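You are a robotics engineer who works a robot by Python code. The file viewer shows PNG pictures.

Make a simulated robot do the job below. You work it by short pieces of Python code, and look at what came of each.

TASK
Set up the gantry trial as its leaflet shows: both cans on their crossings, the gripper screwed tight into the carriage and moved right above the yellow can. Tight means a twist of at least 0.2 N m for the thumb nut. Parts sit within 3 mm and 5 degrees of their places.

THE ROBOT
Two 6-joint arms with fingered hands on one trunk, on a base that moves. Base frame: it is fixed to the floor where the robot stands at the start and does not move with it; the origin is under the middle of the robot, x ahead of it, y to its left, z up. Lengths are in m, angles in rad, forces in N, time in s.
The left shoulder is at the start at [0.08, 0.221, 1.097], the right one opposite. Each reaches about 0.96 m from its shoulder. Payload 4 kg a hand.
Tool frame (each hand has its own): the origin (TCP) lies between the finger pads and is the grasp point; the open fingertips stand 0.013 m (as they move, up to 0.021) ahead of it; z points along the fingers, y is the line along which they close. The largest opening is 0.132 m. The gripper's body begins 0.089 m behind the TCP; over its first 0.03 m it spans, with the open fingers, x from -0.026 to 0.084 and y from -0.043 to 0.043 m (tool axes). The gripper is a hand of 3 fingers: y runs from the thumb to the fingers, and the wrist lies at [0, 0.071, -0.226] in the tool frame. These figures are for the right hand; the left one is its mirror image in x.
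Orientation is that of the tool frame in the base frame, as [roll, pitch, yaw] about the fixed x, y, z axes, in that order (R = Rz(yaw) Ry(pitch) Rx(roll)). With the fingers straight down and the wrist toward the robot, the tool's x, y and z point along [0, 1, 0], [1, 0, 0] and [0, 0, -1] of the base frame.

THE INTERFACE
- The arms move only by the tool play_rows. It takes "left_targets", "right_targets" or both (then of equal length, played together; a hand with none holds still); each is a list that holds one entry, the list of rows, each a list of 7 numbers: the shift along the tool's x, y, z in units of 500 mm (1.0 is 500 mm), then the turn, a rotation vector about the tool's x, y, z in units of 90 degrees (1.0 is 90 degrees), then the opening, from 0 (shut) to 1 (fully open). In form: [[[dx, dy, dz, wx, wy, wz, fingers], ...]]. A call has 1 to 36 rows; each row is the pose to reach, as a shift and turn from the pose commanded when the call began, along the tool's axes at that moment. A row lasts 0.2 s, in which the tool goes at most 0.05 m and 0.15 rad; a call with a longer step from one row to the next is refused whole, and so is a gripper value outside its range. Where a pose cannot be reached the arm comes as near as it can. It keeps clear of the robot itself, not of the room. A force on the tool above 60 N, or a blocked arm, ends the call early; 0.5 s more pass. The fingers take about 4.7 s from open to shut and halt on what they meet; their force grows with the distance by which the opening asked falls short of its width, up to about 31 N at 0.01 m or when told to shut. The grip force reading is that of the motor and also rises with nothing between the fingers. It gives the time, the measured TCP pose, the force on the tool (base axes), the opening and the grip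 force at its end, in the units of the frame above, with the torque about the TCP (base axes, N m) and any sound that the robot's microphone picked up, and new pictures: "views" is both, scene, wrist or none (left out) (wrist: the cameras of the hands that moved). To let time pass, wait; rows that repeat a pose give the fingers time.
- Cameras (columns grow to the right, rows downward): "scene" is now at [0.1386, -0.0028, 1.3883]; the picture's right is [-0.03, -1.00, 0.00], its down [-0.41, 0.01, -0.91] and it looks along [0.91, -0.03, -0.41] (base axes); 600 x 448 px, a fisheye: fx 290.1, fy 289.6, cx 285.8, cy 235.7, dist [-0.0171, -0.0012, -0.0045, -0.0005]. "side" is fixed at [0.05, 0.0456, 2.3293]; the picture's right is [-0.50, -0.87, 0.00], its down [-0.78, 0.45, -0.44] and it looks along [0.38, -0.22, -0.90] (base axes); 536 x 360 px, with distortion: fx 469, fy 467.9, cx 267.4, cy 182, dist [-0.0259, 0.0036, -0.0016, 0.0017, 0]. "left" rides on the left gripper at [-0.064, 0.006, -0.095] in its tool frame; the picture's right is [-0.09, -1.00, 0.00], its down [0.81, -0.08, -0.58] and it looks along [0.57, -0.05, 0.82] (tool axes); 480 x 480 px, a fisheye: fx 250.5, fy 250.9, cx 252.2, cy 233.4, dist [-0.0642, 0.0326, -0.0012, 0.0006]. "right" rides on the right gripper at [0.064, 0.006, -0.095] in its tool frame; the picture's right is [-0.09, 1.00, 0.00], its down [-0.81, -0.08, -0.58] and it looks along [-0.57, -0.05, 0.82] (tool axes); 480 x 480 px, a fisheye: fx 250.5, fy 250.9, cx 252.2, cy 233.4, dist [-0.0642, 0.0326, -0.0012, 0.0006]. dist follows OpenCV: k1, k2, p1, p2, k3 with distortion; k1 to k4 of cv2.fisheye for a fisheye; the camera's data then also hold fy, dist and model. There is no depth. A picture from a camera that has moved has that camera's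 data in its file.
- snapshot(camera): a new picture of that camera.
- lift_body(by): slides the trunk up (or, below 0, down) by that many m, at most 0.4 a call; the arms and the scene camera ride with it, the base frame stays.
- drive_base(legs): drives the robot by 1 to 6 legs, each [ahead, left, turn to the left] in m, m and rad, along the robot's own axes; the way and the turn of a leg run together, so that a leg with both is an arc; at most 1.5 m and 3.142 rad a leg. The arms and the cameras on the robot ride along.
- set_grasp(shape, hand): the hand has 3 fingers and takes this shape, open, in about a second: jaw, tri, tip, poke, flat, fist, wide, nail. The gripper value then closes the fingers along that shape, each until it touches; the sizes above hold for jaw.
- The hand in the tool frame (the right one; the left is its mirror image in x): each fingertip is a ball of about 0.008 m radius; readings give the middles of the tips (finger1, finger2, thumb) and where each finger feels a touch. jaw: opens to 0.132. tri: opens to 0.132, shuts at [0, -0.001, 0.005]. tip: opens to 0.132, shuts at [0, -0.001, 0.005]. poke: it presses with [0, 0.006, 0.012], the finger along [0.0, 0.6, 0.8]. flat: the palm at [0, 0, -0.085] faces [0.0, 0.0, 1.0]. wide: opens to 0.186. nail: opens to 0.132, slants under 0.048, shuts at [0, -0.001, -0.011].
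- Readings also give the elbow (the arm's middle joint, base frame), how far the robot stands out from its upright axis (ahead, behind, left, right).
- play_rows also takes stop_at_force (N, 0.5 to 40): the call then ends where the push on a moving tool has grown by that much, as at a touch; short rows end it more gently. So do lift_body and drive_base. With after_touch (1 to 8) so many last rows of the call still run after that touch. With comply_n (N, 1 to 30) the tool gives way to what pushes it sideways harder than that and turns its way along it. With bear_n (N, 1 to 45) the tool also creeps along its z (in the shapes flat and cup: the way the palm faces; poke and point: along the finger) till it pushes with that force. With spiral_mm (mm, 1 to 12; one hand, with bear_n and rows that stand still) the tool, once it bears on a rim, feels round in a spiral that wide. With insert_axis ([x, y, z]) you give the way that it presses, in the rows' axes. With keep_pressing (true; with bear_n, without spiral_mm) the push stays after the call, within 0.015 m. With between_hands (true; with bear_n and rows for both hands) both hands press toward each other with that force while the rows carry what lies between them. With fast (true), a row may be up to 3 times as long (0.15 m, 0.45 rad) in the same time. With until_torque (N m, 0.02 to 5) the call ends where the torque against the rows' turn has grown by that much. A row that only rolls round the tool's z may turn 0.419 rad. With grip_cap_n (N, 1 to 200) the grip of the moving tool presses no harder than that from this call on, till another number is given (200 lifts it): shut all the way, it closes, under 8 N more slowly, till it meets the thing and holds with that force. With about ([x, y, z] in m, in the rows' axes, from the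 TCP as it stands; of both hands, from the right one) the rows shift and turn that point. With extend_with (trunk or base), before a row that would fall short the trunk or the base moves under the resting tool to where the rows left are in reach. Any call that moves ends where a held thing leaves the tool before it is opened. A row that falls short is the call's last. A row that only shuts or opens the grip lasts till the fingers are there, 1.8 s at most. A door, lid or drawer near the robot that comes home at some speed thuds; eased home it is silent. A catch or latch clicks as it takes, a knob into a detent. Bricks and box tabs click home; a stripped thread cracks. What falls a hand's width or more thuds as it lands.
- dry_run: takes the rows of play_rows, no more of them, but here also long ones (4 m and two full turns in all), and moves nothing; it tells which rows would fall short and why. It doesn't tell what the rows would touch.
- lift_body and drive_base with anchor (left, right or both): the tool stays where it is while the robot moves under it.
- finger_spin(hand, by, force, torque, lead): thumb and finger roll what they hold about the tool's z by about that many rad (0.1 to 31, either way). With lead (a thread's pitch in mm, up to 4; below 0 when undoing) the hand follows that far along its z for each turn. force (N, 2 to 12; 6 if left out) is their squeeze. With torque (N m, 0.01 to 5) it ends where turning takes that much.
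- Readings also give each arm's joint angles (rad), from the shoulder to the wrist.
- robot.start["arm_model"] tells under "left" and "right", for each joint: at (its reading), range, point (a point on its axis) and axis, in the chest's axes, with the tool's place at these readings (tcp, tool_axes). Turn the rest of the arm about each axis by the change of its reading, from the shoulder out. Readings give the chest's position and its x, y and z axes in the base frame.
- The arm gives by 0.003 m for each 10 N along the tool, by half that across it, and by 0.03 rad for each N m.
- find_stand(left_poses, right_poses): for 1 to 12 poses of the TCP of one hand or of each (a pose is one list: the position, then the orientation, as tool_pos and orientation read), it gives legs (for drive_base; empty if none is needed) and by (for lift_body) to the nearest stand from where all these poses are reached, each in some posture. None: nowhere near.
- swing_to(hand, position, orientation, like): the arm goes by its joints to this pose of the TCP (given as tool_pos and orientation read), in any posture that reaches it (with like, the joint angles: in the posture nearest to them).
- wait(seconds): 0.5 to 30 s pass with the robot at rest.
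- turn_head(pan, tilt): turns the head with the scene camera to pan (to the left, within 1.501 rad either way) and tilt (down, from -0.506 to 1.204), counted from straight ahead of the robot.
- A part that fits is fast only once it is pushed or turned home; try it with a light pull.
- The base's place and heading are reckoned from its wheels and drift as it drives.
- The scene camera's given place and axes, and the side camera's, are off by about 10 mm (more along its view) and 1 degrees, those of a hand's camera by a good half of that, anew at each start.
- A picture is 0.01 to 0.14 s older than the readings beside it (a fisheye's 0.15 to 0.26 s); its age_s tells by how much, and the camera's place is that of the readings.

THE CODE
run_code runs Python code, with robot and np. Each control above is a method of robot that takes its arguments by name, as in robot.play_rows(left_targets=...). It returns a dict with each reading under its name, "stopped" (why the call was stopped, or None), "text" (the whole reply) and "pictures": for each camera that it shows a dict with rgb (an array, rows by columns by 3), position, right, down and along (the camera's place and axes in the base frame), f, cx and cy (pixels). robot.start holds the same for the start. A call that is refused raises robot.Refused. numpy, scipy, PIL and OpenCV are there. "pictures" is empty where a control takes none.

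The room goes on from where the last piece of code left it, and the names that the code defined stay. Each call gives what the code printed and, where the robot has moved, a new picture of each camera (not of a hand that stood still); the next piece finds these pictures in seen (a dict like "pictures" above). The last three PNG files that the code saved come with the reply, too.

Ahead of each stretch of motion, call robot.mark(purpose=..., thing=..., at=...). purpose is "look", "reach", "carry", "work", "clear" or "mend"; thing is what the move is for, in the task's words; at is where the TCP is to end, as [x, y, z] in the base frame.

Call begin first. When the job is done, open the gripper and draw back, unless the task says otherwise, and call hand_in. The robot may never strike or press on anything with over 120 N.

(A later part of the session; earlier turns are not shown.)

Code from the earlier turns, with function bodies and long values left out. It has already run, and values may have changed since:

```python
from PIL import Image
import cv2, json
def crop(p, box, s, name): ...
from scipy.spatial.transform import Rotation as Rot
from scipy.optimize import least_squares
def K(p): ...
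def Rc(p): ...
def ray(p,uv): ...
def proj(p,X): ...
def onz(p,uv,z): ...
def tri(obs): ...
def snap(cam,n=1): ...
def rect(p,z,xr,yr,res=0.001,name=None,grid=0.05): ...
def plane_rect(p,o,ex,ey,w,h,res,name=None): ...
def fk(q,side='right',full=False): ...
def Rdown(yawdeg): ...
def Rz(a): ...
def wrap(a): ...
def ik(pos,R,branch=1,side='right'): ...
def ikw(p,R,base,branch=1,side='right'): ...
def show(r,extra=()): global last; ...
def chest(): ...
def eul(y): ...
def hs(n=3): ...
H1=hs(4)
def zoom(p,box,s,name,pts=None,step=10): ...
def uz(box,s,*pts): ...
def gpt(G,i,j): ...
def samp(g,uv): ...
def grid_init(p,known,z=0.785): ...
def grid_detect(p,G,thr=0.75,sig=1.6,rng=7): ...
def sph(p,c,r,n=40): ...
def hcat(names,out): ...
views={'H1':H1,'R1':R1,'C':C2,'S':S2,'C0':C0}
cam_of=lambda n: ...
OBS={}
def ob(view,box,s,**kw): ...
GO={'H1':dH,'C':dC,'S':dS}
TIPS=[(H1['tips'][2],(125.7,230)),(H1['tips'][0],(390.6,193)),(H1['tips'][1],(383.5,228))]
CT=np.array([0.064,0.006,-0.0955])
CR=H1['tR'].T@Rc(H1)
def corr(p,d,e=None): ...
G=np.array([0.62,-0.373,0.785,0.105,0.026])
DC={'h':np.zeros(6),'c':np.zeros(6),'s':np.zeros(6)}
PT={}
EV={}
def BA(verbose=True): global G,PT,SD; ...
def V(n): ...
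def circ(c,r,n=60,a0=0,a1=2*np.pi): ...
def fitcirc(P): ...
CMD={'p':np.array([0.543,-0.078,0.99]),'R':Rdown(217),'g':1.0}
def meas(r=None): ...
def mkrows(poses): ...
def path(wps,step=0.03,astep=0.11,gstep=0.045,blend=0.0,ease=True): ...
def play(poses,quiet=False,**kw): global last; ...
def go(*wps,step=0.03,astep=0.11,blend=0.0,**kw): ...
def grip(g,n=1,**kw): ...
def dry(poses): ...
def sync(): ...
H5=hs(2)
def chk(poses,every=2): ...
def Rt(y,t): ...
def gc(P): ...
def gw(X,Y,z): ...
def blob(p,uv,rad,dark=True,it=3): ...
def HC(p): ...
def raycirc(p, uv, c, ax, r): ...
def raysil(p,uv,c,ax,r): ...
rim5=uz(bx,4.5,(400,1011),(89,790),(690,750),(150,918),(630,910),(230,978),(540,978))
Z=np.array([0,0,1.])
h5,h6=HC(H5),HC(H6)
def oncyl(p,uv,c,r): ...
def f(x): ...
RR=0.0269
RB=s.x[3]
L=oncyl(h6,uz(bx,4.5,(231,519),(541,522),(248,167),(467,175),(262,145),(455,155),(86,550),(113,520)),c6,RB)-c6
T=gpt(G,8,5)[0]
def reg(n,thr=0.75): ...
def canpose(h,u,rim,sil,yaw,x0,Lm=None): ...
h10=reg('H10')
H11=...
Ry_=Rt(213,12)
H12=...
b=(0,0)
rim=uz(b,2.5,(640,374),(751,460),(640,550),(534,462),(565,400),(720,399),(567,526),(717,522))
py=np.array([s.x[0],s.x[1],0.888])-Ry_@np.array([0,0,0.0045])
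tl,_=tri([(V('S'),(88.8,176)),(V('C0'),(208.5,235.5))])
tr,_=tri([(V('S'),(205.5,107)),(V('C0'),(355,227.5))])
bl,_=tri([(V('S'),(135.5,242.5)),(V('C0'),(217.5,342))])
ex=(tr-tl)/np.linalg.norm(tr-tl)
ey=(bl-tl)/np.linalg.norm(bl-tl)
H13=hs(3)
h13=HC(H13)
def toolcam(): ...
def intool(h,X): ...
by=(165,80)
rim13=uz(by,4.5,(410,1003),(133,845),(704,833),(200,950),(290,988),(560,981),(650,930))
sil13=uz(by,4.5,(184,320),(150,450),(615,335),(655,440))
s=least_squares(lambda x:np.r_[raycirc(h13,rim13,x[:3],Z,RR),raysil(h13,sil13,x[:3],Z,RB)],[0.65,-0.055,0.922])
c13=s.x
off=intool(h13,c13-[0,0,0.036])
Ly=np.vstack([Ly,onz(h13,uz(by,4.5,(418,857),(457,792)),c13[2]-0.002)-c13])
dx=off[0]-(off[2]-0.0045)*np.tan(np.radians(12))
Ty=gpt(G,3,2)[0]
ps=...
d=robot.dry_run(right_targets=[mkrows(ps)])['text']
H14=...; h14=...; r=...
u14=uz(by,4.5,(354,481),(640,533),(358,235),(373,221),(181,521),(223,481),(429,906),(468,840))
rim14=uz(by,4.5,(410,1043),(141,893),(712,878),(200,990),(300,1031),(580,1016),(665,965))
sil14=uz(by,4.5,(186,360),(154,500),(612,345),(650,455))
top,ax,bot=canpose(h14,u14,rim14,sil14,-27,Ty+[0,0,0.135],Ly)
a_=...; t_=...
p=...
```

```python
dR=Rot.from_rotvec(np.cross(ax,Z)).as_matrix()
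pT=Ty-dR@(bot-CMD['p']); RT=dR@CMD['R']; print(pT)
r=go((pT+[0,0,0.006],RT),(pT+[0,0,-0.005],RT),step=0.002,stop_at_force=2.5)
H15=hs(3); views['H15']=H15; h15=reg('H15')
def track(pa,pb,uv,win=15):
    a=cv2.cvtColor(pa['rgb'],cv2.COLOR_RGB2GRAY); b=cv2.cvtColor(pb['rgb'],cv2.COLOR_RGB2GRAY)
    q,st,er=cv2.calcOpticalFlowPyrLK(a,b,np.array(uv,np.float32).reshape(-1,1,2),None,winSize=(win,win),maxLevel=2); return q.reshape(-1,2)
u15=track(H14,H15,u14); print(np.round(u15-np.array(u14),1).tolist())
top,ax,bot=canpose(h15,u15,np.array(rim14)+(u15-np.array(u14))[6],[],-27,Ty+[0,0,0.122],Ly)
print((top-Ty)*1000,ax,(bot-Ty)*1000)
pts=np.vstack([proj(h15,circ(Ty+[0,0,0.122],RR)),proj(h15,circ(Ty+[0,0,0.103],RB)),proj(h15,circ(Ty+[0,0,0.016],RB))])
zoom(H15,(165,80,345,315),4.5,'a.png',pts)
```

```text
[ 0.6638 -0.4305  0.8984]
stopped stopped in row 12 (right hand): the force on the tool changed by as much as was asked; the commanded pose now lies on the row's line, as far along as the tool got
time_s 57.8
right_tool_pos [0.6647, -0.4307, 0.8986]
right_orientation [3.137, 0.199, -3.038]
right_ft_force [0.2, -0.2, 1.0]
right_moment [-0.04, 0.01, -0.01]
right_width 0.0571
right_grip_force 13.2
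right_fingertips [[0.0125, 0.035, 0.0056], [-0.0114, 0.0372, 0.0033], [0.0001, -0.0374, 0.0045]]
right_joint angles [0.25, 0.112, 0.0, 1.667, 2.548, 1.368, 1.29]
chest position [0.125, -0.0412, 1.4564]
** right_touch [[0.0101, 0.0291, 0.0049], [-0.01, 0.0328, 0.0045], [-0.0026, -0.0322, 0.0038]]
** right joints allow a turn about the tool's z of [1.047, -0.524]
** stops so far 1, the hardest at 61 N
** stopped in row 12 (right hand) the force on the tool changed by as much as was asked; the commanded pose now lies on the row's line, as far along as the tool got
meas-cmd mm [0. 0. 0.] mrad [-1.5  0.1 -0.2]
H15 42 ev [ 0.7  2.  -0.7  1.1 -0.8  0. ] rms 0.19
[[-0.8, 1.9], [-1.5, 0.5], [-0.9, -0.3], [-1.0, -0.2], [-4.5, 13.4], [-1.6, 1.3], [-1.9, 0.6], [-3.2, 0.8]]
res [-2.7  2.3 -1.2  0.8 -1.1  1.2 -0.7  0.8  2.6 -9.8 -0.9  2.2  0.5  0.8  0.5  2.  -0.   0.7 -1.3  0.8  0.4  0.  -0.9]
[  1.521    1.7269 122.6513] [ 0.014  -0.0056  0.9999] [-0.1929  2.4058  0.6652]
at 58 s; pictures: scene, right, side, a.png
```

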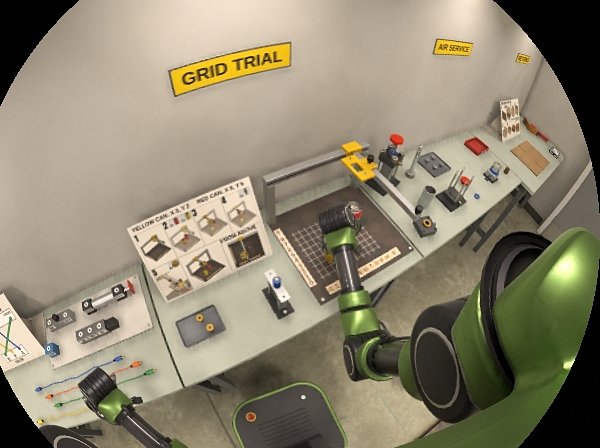

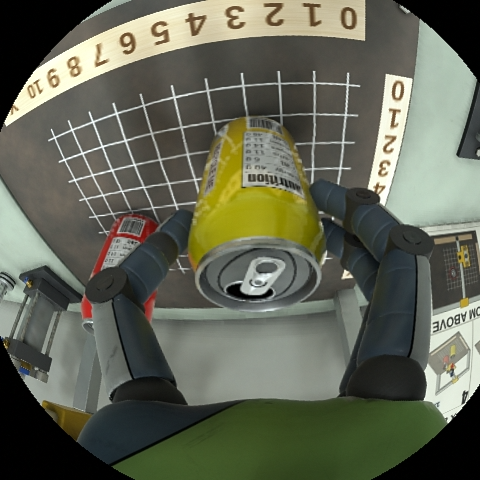

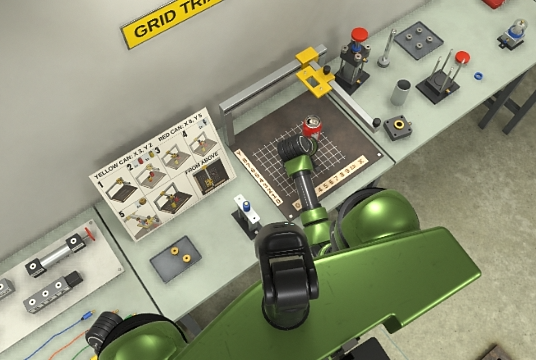

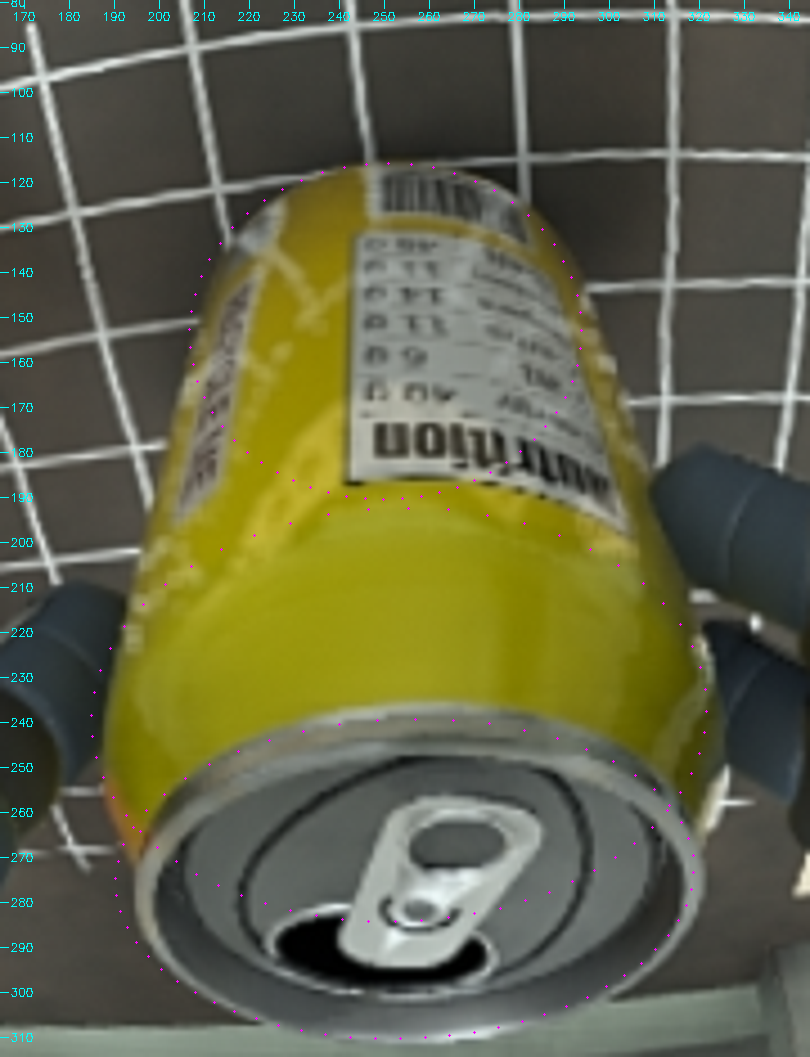

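```python
u15=uz(by,4.5,(346,484),(632,536),(353,234),(368,221),(173,526),(216,485),(420,910),(457,843))
rim15=uz(by,4.5,(410,1043),(133,897),(705,880),(200,998),(300,1033),(580,1014),(660,965))
top,ax,bot=canpose(h15,u15,rim15,[],-27,Ty+[0,0,0.122],Ly)
print((top-Ty)*1000,ax,(bot-Ty)*1000)
e=(0.3*top+0.7*bot-Ty)*[1,1,0]; print(e)
p=CMD['p'].copy()
r=play([(p+[0,0,0.0015]-0.3*e,CMD['R'],0),(p+[0,0,0.002]-e,CMD['R'],0),(p+[0,0,0.001]-e,CMD['R'],0),(p-e,CMD['R'],0)])
H16=hs(3); views['H16']=H16; h16=reg('H16')
u16=track(H15,H16,u15); print(np.round(u16-np.array(u15),1).tolist())
top,ax,bot=canpose(h16,u16,np.array(rim15)+(u16-np.array(u15))[6],[],-27,Ty+[0,0,0.122],Ly)
print((top-Ty)*1000,ax,(bot-Ty)*1000)
```

```text
res [ 0.   0.9  0.1 -0.1 -0.2  0.4  0.1 -0.1  0.1 -0.4 -0.2 -0.2 -0.1 -0.7 -0.   0.4 -0.4 -0.6 -0.8  0.6 -0.2  0.4  0.1]
[  0.4243   1.4339 122.708 ] [ 0.002  -0.0002  1.    ] [0.1749 1.4575 0.7083]
[0.0002 0.0015 0.    ]
stopped None
time_s 59.0
right_tool_pos [0.6644, -0.4312, 0.8989]
right_orientation [3.135, 0.199, -3.039]
right_ft_force [-1.0, 0.0, 0.9]
right_moment [-0.02, 0.01, 0.01]
right_width 0.0571
right_grip_force 14.2
right_fingertips [[0.0125, 0.035, 0.0056], [-0.0114, 0.0372, 0.0033], [0.0001, -0.0374, 0.0045]]
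right_joint angles [0.253, 0.112, 0.0, 1.667, 2.552, 1.367, 1.286]
chest position [0.1249, -0.0411, 1.4564]
** right_touch [[0.0096, 0.0289, 0.0048], [-0.0101, 0.0329, 0.0051], [-0.0023, -0.0317, 0.0038]]
** right joints allow a turn about the tool's z of [1.047, -0.524]
** stops so far 1, the hardest at 61 N
meas-cmd mm [-0.1  1.   0.3] mrad [ 0.4  0.3 -0.8]
H16 41 ev [ 1.4  0.3  1.7  0.1 -0.1  0.1] rms 0.18
[[-0.2, -0.2], [-0.1, 0.3], [0.4, -0.8], [0.6, -0.7], [1.3, -3.7], [0.0, -0.3], [-0.2, 0.0], [-0.4, 0.4]]
res [ 0.8  0.4  0.7 -0.2  0.2  0.4  0.2 -0.1 -1.1  2.1 -0.  -0.9 -0.5 -0.9  0.1 -0.  -0.2 -1.1 -0.7  0.7  0.   0.5  0.1]
[  0.5272  -0.7672 124.1139] [ 0.0047 -0.0058  1.    ] [-0.0505 -0.06    2.1173]
at 59 s; pictures: scene, side
```

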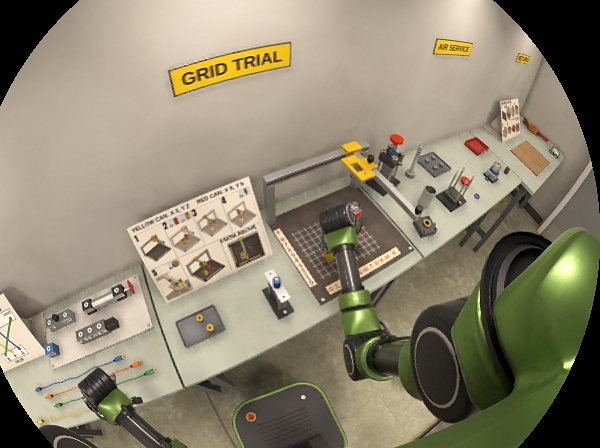

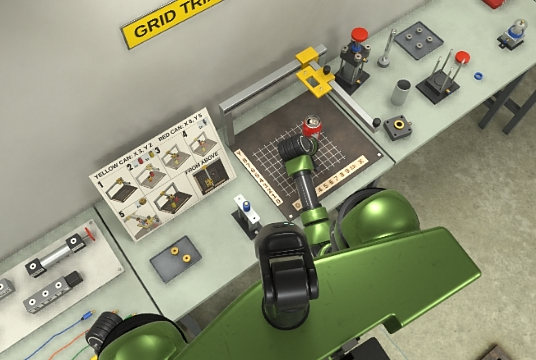

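```python
p=CMD['p']+[0,0,-0.001]
robot.mark(purpose='clear',thing='yellow can',at=[float(v) for v in p])
r=play([(p,CMD['R'],0),(p,CMD['R'],0.64)])
H17=hs(3); views['H17']=H17; h17=reg('H17')
pts=np.vstack([proj(h17,circ(t+[0,0,z],rr)) for t in (T,Ty) for z,rr in ((0.122,RR),(0.103,RB),(0.016,RB))])
zoom(H17,(65,80,345,345),4,'a.png',pts)
```

```text
stopped None
time_s 60.2
right_tool_pos [0.665, -0.431, 0.898]
right_orientation [3.135, 0.199, -3.039]
right_ft_force [0.5, -1.0, -0.5]
right_moment [0.01, 0.0, 0.0]
right_width 0.0829
right_grip_force 0.0
right_fingertips [[0.0122, 0.0489, 0.005], [-0.0122, 0.0494, 0.0054], [0.0, -0.0508, 0.0039]]
right_joint angles [0.253, 0.113, 0.0, 1.66, 2.55, 1.361, 1.29]
chest position [0.1247, -0.041, 1.4564]
** right joints allow a turn about the tool's z of [1.047, -0.524]
** stops so far 1, the hardest at 61 N
meas-cmd mm [0.5 1.2 0.4] mrad [ 0.4  0.3 -0.8]
H17 45 ev [ 0.2  0.6 -0.2  0.6  0.2  0.8] rms 0.18
at 60 s; pictures: scene, right, side, a.png
```

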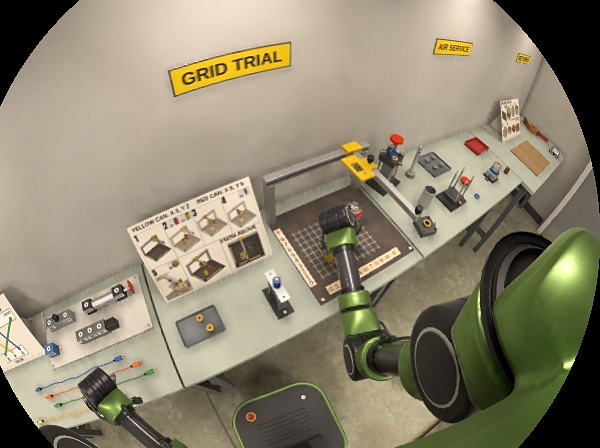

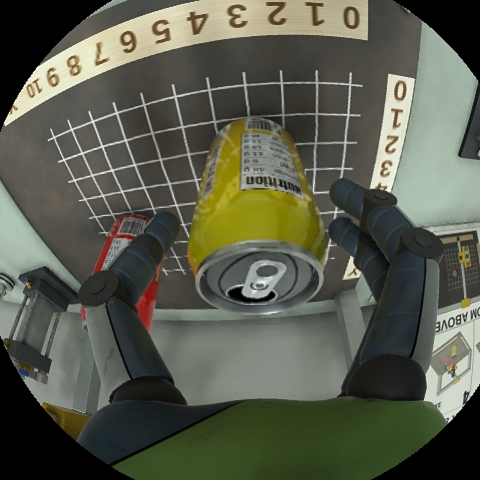

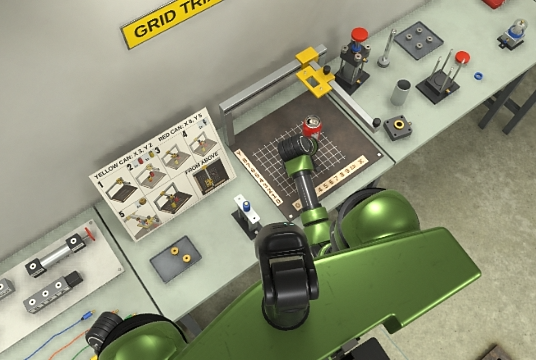

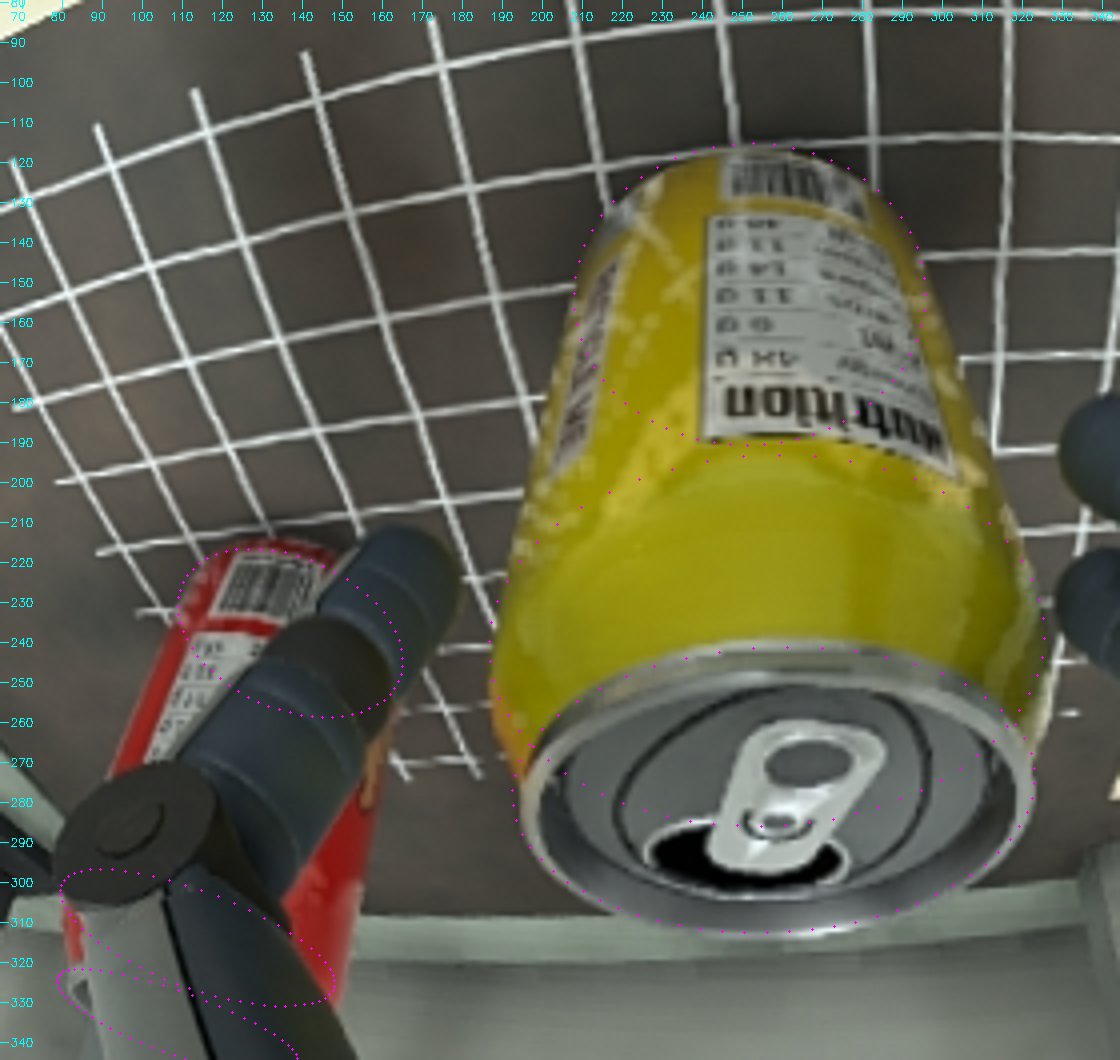

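```python
Rk=Rt(178,15); ck=PT['ck0']
ps=path([(CMD['p']+[-0.006,0,0.06],None,0.64),((0.69,-0.46,1.115),Rt(184,14),0.55),((0.76,-0.55,1.145),Rt(181,15),0.46),(ck+[-0.015,0.002,0.055],Rk,0.40)],0.035,0.11,blend=2.5)
chk(ps,2); d=robot.dry_run(right_targets=[mkrows(ps)])['text']; print(d)
chk([(ck+[0,0,-0.01],Rk,0),(gw(0.134,0.05,1.06),Rk,0)],1)
if 'every row' in d:
    robot.mark(purpose='reach',thing='carriage knob',at=[float(v) for v in ck+[0,0,-0.008]])
    r=play(ps)
    H18=hs(3); views['H18']=H18; h18=V('H18')
    zoom(H18,(100,0,480,340),3,'a.png',proj(h18,[PT[k] for k in ('ck0','sf0','sn0','cpl0','cpn0')]),20)
```

```text
[ 0.662 -0.432  0.924] [0.25 0.12 1.73 2.56 1.42 1.24] 0.000 m 0.30 j4 [ 0.28 -0.28  1.09]
[ 0.665 -0.438  0.988] [0.27 0.17 1.86 2.57 1.56 1.15] 0.000 m 0.29 j4 [ 0.3  -0.29  1.09]
[ 0.678 -0.449  1.054] [0.28 0.27 1.93 2.57 1.69 1.07] 0.000 m 0.29 j4 [ 0.33 -0.3   1.11]
[ 0.697 -0.469  1.11 ] [0.31 0.39 1.92 2.57 1.77 1.01] 0.000 m 0.23 j5 [ 0.37 -0.32  1.13]
[ 0.733 -0.516  1.134] [0.37 0.54 1.76 2.6  1.74 1.  ] 0.000 m 0.27 j4 [ 0.41 -0.34  1.15]
[ 0.774 -0.568  1.14 ] [0.43 0.68 1.52 2.62 1.64 1.04] 0.000 m 0.24 j4 [ 0.44 -0.37  1.19]
[ 0.813 -0.62   1.13 ] [0.48 0.82 1.22 2.63 1.49 1.11] 0.000 m 0.24 j4 [ 0.47 -0.4   1.23]
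[ 0.829 -0.641  1.126] [0.49 0.89 1.06 2.62 1.42 1.14] 0.000 m 0.24 j4 [ 0.48 -0.41  1.25]
every row is in reach
right fingertips at the last pose, as now bent (base frame): [[0.819, -0.59, 1.118], [0.843, -0.591, 1.124], [0.827, -0.691, 1.122]]
[ 0.844 -0.643  1.061] [0.48 0.9  0.85 2.59 1.25 1.26] 0.000 m 0.27 j4 [ 0.48 -0.41  1.25]
[ 0.673 -0.487  1.06 ] [0.35 0.28 1.91 2.56 1.69 1.12] 0.000 m 0.31 j4 [ 0.34 -0.31  1.11]
stopped None
time_s 64.6
right_tool_pos [0.8295, -0.6406, 1.1267]
right_orientation [3.138, 0.264, 3.111]
right_ft_force [0.2, 0.1, 0.4]
right_moment [0.03, 0.01, 0.02]
right_width 0.0532
right_grip_force 0.1
right_fingertips [[0.0119, 0.0336, 0.0046], [-0.0127, 0.0348, 0.006], [-0.0002, -0.0355, 0.0043]]
right_joint angles [0.497, 0.887, 0.0, 1.08, 2.634, 1.426, 1.134]
chest position [0.1262, -0.0414, 1.456]
** right joints allow a turn about the tool's z of [1.047, -0.524]
** stops so far 1, the hardest at 61 N
meas-cmd mm [0.9 0.2 0.7] mrad [ 3.4 -2.3  5.2]
at 65 s; pictures: scene, right, side, a.png
```

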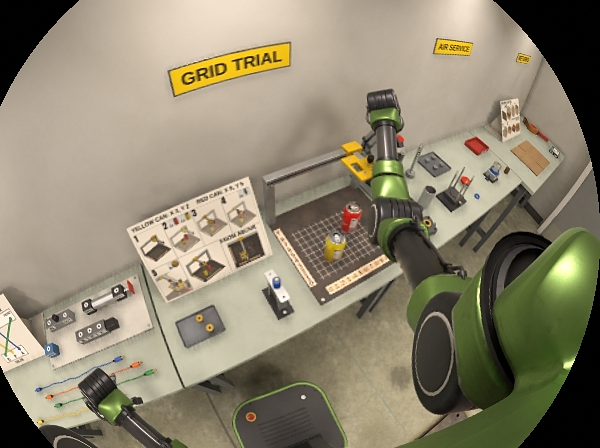

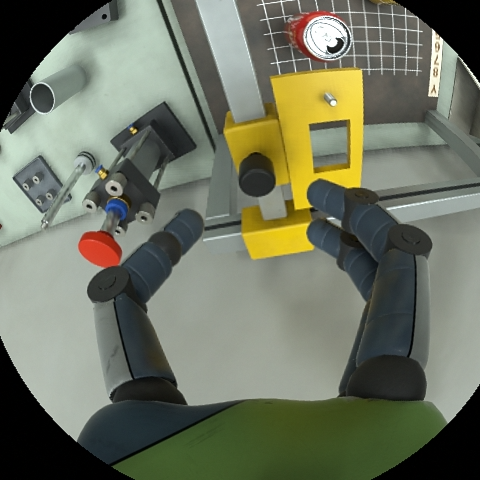

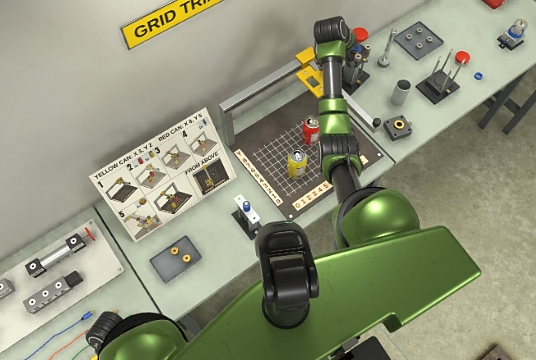

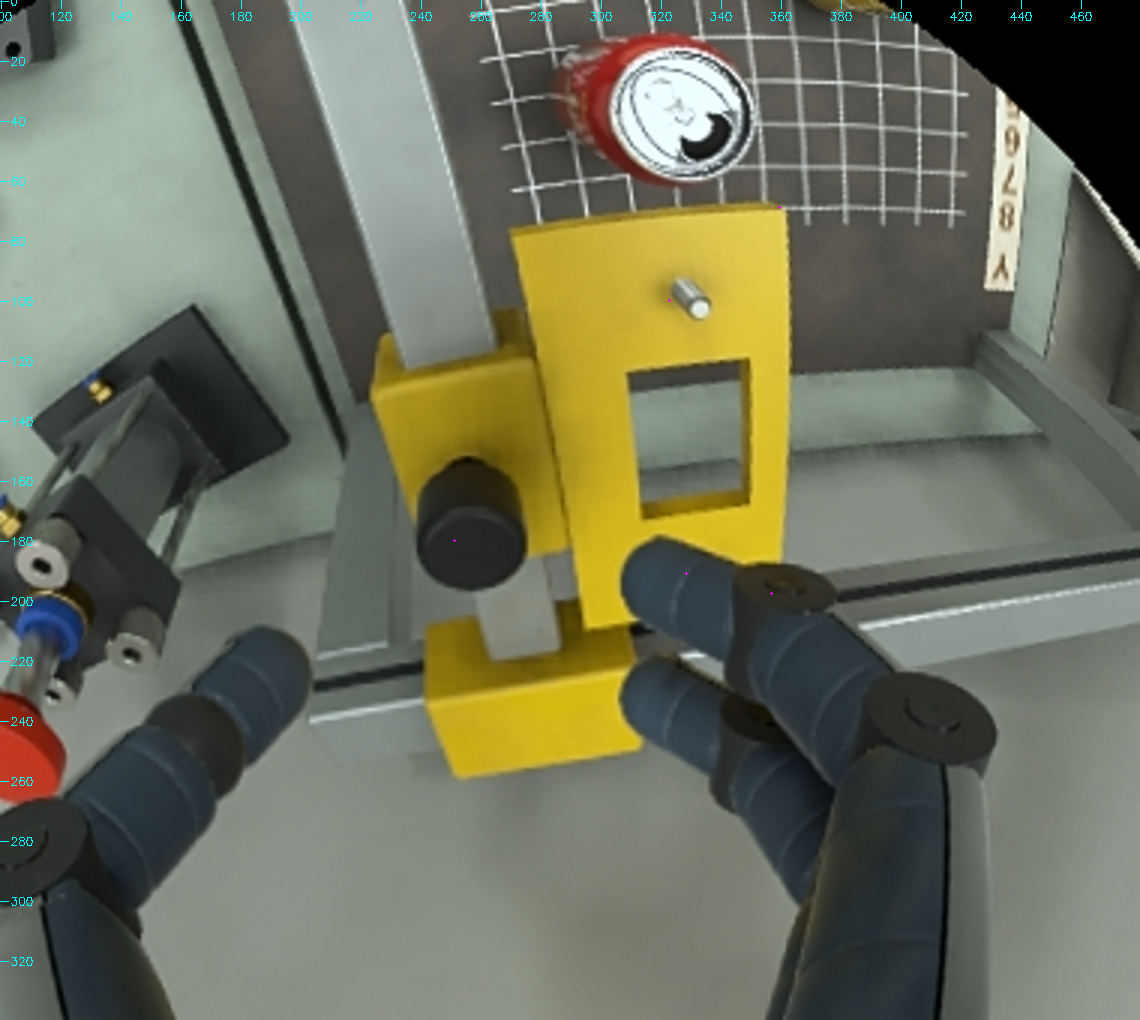

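```python
CTs=[];CRs=[]
for n in views:
    if n[0]=='H': p=views[n]; CTs.append(p['tR'].T@(p['position']-p['tp'])); CRs.append(p['tR'].T@Rc(p))
CT=np.mean(CTs,0); CR=Rot.from_matrix(CRs).mean().as_matrix(); print(CT,np.std(CTs,0))
CT=np.array([0.0636,0.0063,-0.0954])
h18=reg('H18')
ob('H18',(100,0),3,ck0=(471,549),cpn0=(784,208),wnr0=(628,374),wnl0=(751,359),wfl0=(749,505),wfr0=(641,520),cpr0=(511,235))
ob('S',(220,30),5,wfl0=(437,246),wfr0=(466,230),wnr0=(502,271),wnl0=(473,288),cpr0=(561,291))
ob('C',(255,130),5,wfl0=(484,175),wfr0=(510,163),wnr0=(541,197),wnl0=(514,208),cpr0=(599,226))
for k in [k for k in OBS if k[1] in ('sf0','sn0')]: OBS.pop(k)
import inspect
def BA(verbose=True):
    global G,PT,SD
    names=sorted({k for v,k in OBS if sum(1 for vv,kk in OBS if kk==k)>1}); vs=list(views)
    for k in names:
        if k not in PT: PT[k]=tri([(V(v),uv) for (v,kk),uv in OBS.items() if kk==k])[0]
    x0=np.r_[G,DC['h'],DC['c'],DC['s'],np.concatenate([EV.get(v,np.zeros(6)) for v in vs]),np.concatenate([PT[k] for k in names])]
    def un(x): return x[:5],{'h':x[5:11],'c':x[11:17],'s':x[17:23]},{v:x[23+6*i:29+6*i] for i,v in enumerate(vs)},dict(zip(names,x[23+6*len(vs):].reshape(-1,3)))
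    byv={v:[k for (vv,k) in OBS if vv==v and k in names] for v in vs}
    def f(x,rep=False):
        g,dc,ev,pt=un(x); r=[]
        for v in vs:
            p=corr(views[v],dc[cam_of(v)],ev[v]); ks=byv[v]
            if ks:
                e=proj(p,[pt[k] for k in ks])-np.array([OBS[(v,k)] for k in ks]); r.append(e.ravel()/0.4)
                if rep and np.abs(e).max()>.8: print(v,{k:np.round(ee,1).tolist() for k,ee in zip(ks,e) if np.abs(ee).max()>0.8})
            if v in GO and len(GO[v]):
                d=GO[v]; e=proj(p,gpt(g,d[:,0],d[:,1]))-d[:,2:]; r.append(e.ravel()/0.4)
                if rep: print(v,'grid rms %.2f'%np.sqrt((e**2).mean()),'ev',np.round(ev[v]*1000,1))
            r.append(ev[v]/(np.array([.003]*3+[.004]*3) if v=='C0' else np.array([.0009]*3+[.002]*3)))
        tc=dict(H1); tc['position']=CT; tc['right'],tc['down'],tc['along']=CR.T; tc=corr(tc,dc['h'])
        e=proj(tc,[t for t,_ in TIPS])-np.array([u for _,u in TIPS]); r.append(e.ravel()/2.5)
        if rep: print('tips',np.round(e,1).tolist())
        r+= [dc['h']/np.array([.004,.004,.007,.008,.008,.008]),dc['c']/np.array([.008,.008,.015,.015,.015,.015]),dc['s']/np.array([.008,.008,.015,.015,.015,.015])]
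        return np.concatenate(r)
    s=least_squares(f,x0,loss='soft_l1',f_scale=2,x_scale=0.002,max_nfev=12)
    g,dc,ev,pt=un(s.x); G=g.copy(); DC.update(dc); EV.update(ev); PT.update(pt)
    sd=np.sqrt(np.diag(np.linalg.inv(s.jac.T@s.jac))); gs,dcs,_,SD=un(sd)
    if verbose:
        f(s.x,True); print('G',G,gs); print('hand',dc['h'],dcs['h'])
        for k in names: print(k,pt[k],np.round(SD[k]*1000,1),'grid',gc(pt[k])[0,:2])
BA()
T=gpt(G,8,5)[0]; Ty=gpt(G,3,2)[0]; h18=V('H18'); print(toolcam()['position'],G[4])
zoom(H18,(270,0,370,80),9,'a.png',proj(h18,circ(T+[0,0,0.122],RR)))
zoom(H18,(215,85,365,205),7,'b.png',np.vstack([proj(h18,circ(PT['ck0']+[0,0,z],0.012,40)) for z in (-0.001,-0.02)]))
```

```text
[ 0.0629  0.0064 -0.0955] [0.0008 0.0005 0.0009]
H18 33 ev [-0.4  1.  -0.5 -0.6  0.7  0.3] rms 0.12
H1 grid rms 0.13 ev [ 0.1  1.  -0.1 -0.8  0.2  0.6]
C {'wfl0': [-0.1, -1.1]}
C grid rms 0.15 ev [ 0.1 -0.   0.1  0.1  0.3 -0.3]
S grid rms 0.07 ev [ 0.   0.1 -0.   0.   0.1 -0.1]
H8 grid rms 0.19 ev [-0.1 -0.9 -0.2 -0.2 -2.2 -0.1]
H9 grid rms 0.20 ev [-0.5  0.4  2.3 -3.8 -0.1 -1. ]
H10 grid rms 0.20 ev [-0.1  0.3 -0.3  0.  -2.1 -1.5]
H14 grid rms 0.17 ev [ 0.2 -0.6 -0.8  1.2  0.4 -0.1]
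H15 grid rms 0.19 ev [ 0.6  1.2 -0.8  1.3 -0.3  0.2]
H16 grid rms 0.19 ev [ 1.1 -0.4  1.5 -0.  -0.3  0.1]
H17 grid rms 0.18 ev [ 0.1 -0.1 -0.4  0.5  0.5  0.8]
H18 grid rms 0.13 ev [-0.4 -0.  -0.5  0.  -0.1  0.1]
tips [[-1.3, 1.3], [0.7, -0.3], [-1.3, 0.6]]
G [ 0.6089 -0.36    0.8081  0.1103  0.0254] [0.0008 0.0007 0.0013 0.0017 0.    ]
hand [-0.0019  0.0014 -0.0084 -0.0011  0.0026 -0.0032] [0.0007 0.0007 0.0012 0.001  0.0014 0.0013]
bk0 [ 0.5916 -0.6664  1.0666] [3.6 5.1 7. ] grid [ 0.3026 -0.0509]
bolt0 [ 0.5322 -0.3232  0.8117] [1.  1.4 2.5] grid [-0.045  -0.0721]
bolt1 [ 0.5787 -0.7349  0.8056] [ 4.6  7.5 12.2] grid [ 0.3693 -0.0712]
ck0 [ 0.8405 -0.6388  1.0781] [2.  1.1 2.3] grid [0.3026 0.1995]
cpl0 [ 0.8906 -0.5501  1.0508] [5.8 4.3 7.1] grid [0.22   0.2591]
cpn0 [ 0.771  -0.563   1.0522] [1.2 1.  1.7] grid [0.2197 0.1388]
cpr0 [ 0.7783 -0.6224  1.0494] [1.3 1.  2.1] grid [0.2795 0.1395]
ghf [ 0.6311 -0.1818  0.9264] [1.2 0.9 1.6] grid [-0.1746  0.0417]
ghn [ 0.5477 -0.1913  0.9256] [1.  1.  1.9] grid [-0.1744 -0.0423]
hexa [ 0.5885 -0.186   0.9683] [1.3 1.  1.9] grid [-0.1752 -0.0011]
nut1 [0.6179 0.0785 0.8202] [1.2 1.4 1.9] grid [-0.4348  0.0572]
nut2 [0.5743 0.0544 0.8209] [1.  1.3 2. ] grid [-0.4157  0.0113]
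sbolt [ 0.5417 -0.192   0.8088] [1.  1.  2.4] grid [-0.1743 -0.0483]
wfl0 [ 0.8485 -0.5671  1.0584] [1.6 1.1 1.7] grid [0.2323 0.2154]
wfr0 [ 0.8556 -0.5948  1.053 ] [1.7 1.1 1.9] grid [0.2605 0.2194]
wnl0 [ 0.8083 -0.5699  1.0552] [1.4 1.1 1.8] grid [0.2305 0.1751]
wnr0 [ 0.8147 -0.5981  1.0492] [1.5 1.  2.1] grid [0.2593 0.1784]
[ 0.0674  0.0047 -0.103 ] 0.02538900434677025
at 65 s; pictures: a.png, b.png
```

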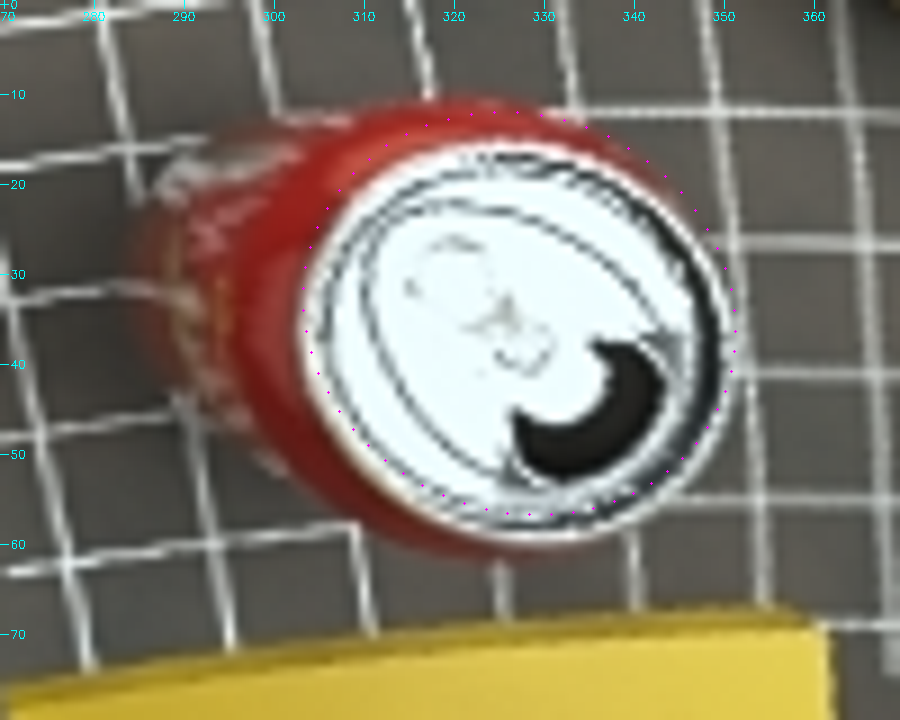

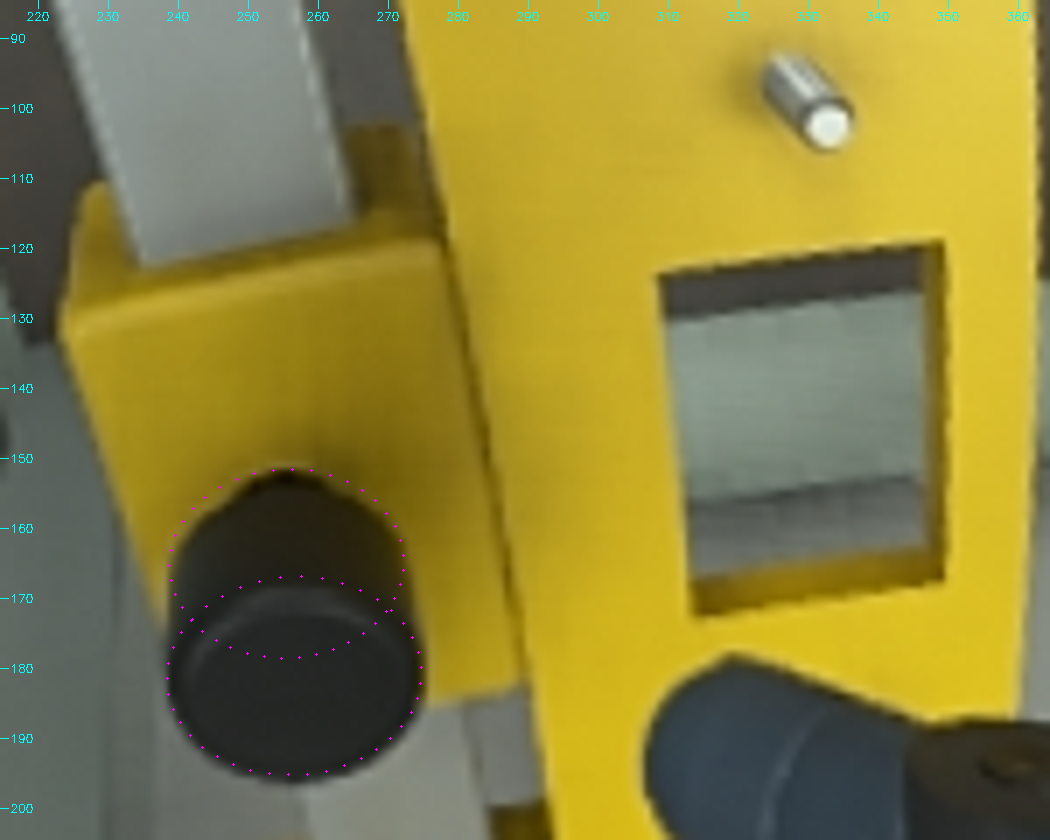

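```python
rim18=uz((270,0),9,(505,141),(301,330),(540,546),(734,365),(360,190),(660,195),(370,478),(680,492))
s=least_squares(lambda x:raycirc(h18,rim18,np.r_[x[:2],T[2]+0.122],Z,x[2]),[T[0],T[1],RR]); print('H18',gc(np.r_[s.x[:2],0])[0,:2]-np.array([8,5])*G[4],s.x[2],np.round(s.fun,1))
views['H11']=H11; h11=reg('H11',0.85)
rim11=uz((150,40),4,(430,1045),(206,978),(702,935),(290,1031),(610,1016))
s=least_squares(lambda x:raycirc(h11,rim11,x,Z,RR),T+[0,0,.122]); print('H11',gc(s.x)[0]-[8*G[4],5*G[4],T[2]],np.round(s.fun,1)); print(h11['position'],h18['position'])
h14=V('H14')
pts=np.vstack([proj(h14,circ(T+[0,0,z],rr)) for z,rr in ((0.122,RR),(0.103,RB),(0.016,RB))])
zoom(H14,(75,180,195,330),7,'a.png',pts)
print(len(GO['H18']), GO['H18'][:,:2].astype(int).tolist())
im=rect(h18,G[2],(0.68,0.86),(-0.64,-0.44),0.0002,None,0.02); 
for X in np.vstack([gpt(G,i,j) for i in range(4,11) for j in range(3,9)]): cv2.circle(im,(int(round((-0.44-X[1])/0.0002)),int(round((0.86-X[0])/0.0002))),3,(255,0,255),-1)
Image.fromarray(im).save('b.png')
S4=snap('side',4); s4=corr(S4,DC['s'],EV['S'])
zoom(S4,(275,105,335,185),12,'c.png',np.vstack([proj(s4,circ(t+[0,0,0.122],RR,30)) for t in (T,Ty)]))
```

```text
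H18 [0.0006 0.0039] 0.027229396706343632 [-0.2 -0.1  0.1 -0.2  0.2  0.2 -0.1  0.1]
H11 37 ev [ 0.   0.3  0.1 -0.7 -1.7 -1.3] rms 0.15
H11 [-0.      0.0005  0.1228] [ 0.   0.2 -0.2 -0.9  0.9]
[ 0.6543 -0.5433  0.9641] [ 0.7377 -0.6331  1.2071]
33 [[0, 5], [0, 6], [0, 7], [0, 8], [1, 4], [1, 5], [1, 6], [1, 7], [1, 8], [2, 4], [2, 5], [2, 6], [2, 7], [2, 8], [3, 4], [3, 5], [3, 6], [3, 7], [3, 8], [4, 4], [4, 5], [4, 6], [4, 7], [4, 8], [5, 4], [5, 7], [9, 4], [9, 7], [10, 3], [10, 4], [10, 5], [10, 6], [10, 7]]
at 65 s; pictures: a.png, b.png, c.png
```

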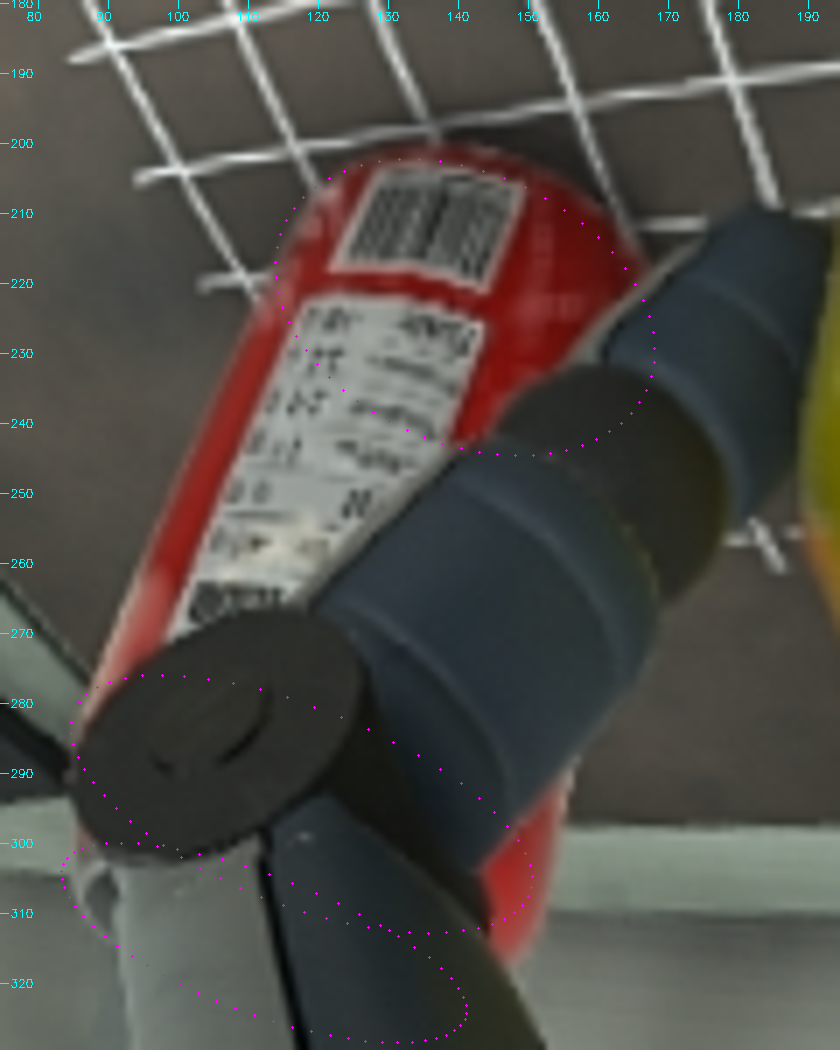

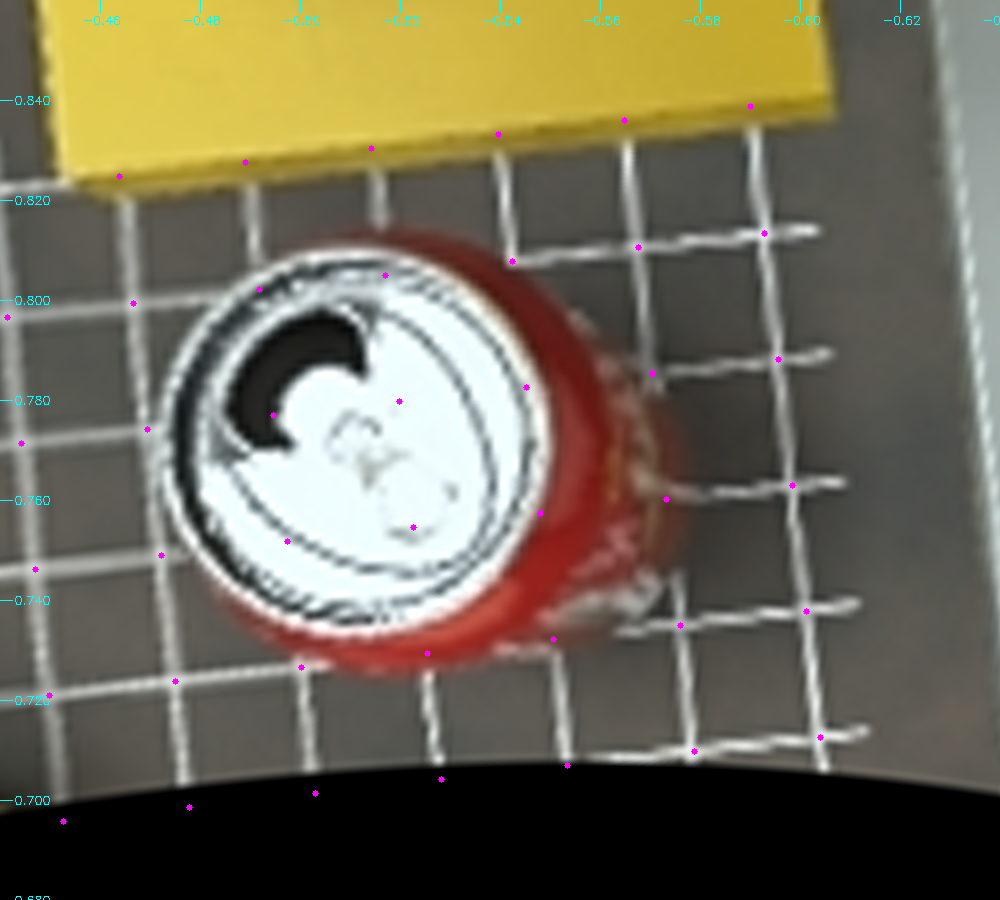

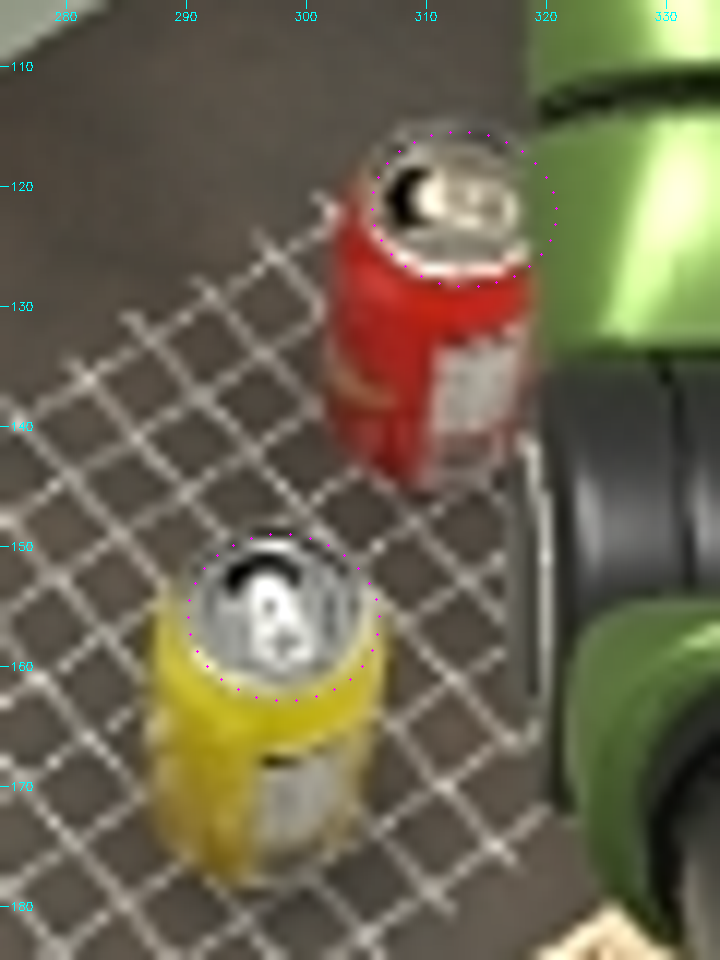

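```python
def rel(x,i,j): return np.round((gc(x)[0]-[i*G[4],j*G[4],G[2]])*1000,1)
s=least_squares(lambda x:np.r_[raycirc(h18,rim18,x[:3],Z,x[3]),raycirc(h11,rim11,x[:3],Z,x[3])],[T[0],T[1],T[2]+.122,RR]); print('joint',rel(s.x[:3],8,5),s.x[3],np.round(s.fun,1)); cr=s.x[:3]
a11=uz((150,40),4,(330,635),(328,311),(523,318),(337,290),(510,296),(337,222))
a14=uz((75,180),7,(160,647),(303,296),(488,324),(329,270),(491,289),(378,168))
for u,v in list(zip(a11,a14))[1:]:
    X,e=tri([(h11,u),(h14,v)]); print(rel(X,8,5),'r about target %.1f, about joint fit %.1f'%(1000*np.linalg.norm((X-T)[:2]),1000*np.linalg.norm((X-cr)[:2])),e)
X,e=tri([(h11,uz((150,40),4,(455,972))[0]),(h18,uz((270,0),9,(521,345))[0])]); print('rivet',rel(X,8,5),e)
# scale from the can standing on the bench in three views
h2,h3,h4=V('H2'),V('H3'),V('H4')
rim2=uz((260,105),6,(397,710),(440,822),(560,882),(700,402),(840,462),(440,562),(560,452))
rim4=uz((0,40),2.5,(630,653),(466,522),(796,520),(510,612),(745,613))
rim3=uz((0,40),2.5,(640,486),(526,385),(752,385),(560,458),(720,458),(640,283))
s=least_squares(lambda x:np.r_[raycirc(h2,rim2,x[:3],Z,x[3]),raycirc(h3,rim3,x[:3],Z,x[3]),raycirc(h4,rim4,x[:3],Z,x[3])],[.504,-.011,.922,RR]); print(s.x,np.round(s.fun,1))
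```

```text
joint [  0.5   3.8 121.8] 0.027572310160817473 [-0.6 -0.3 -0.1 -0.6 -0.1 -0.1 -0.3 -0.1  0.   0.6  0.2 -0.8  1. ]
[  4.4 -29.5  40.3] r about target 29.8, about joint fit 33.5 [array([-0.2, -0.3]), array([0.1, 0.2])]
[-21.3 -20.2  39.2] r about target 29.3, about joint fit 32.3 [array([0.2, 0.3]), array([-0.1, -0.2])]
[  3.2 -28.3  33.9] r about target 28.5, about joint fit 32.2 [array([0.1, 0.1]), array([-0. , -0.1])]
[-20.2 -20.7  33.3] r about target 29.0, about joint fit 32.1 [array([-0., -0.]), array([0., 0.])]
[  3.  -28.5  12.8] r about target 28.7, about joint fit 32.4 [array([0.1, 0.1]), array([-0. , -0.1])]
rivet [  0.6   4.1 120.4] [array([0.1, 0. ]), array([-0., -0.])]
[ 0.5039 -0.0113  0.9208  0.0276] [ 0.7 -1.8 -1.4  0.4  1.   1.8  0.1  0.2 -0.9 -0.3  0.1  0.9 -1.2  1.5 -0.5 -0.8  1.3 -0.3]
at 65 s; pictures: none, as the robot has not moved
```

```python
k=0.0276/RR; RR=0.0276; RB*=k; L=L*k; Ly=Ly*k; print(RB)
h17=V('H17')
rim17=uz((65,80),4,(790,936),(521,812),(1035,785),(570,884),(660,922),(920,911),(990,868))
s=least_squares(lambda x:raycirc(h17,rim17,x,Z,RR),Ty+[0,0,.122]); print('H17',rel(s.x,3,2),np.round(s.fun,1)); cyl=s.x
zoom(H17,(180,225,340,325),7,'a.png',proj(h17,circ(s.x,RR)))
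print('H5 in tool', intool(HC(H5),least_squares(lambda x:raycirc(HC(H5),rim5,x[:3],Z,RR),[0.504,-0.011,0.922]).x-[0,0,0.033]))
print('H11 in tool',intool(h11,cr-[0,0,0.036]),'H17 in tool',intool(h17,cyl-[0,0,0.037]))
def tcp_of(h):
    tc=toolcam(); Rw=Rc(h)@Rc(tc).T; return h['position']-Rw@tc['position'],Rw
print(tcp_of(h11)[0],H11['tp'],tcp_of(h17)[0],H17['tp'],tcp_of(h18)[0],H18['tp'],CMD['p'])
```

```text
0.03278945709382222
H17 [ -0.4   3.9 121. ] [-0.   0.2 -0.2 -0.1 -0.6  0.7  0.1]
H5 in tool [-0.0006  0.0027  0.0062]
H11 in tool [0.0004 0.0018 0.006 ] H17 in tool [-0.0044  0.0008  0.006 ]
[ 0.7589 -0.5498  0.8994] [ 0.758  -0.5502  0.8989] [ 0.6662 -0.4306  0.8971] [ 0.665 -0.431  0.898] [ 0.8294 -0.6405  1.1251] [ 0.8295 -0.6406  1.1267] [ 0.8286 -0.6408  1.126 ]
at 65 s; pictures: a.png
```

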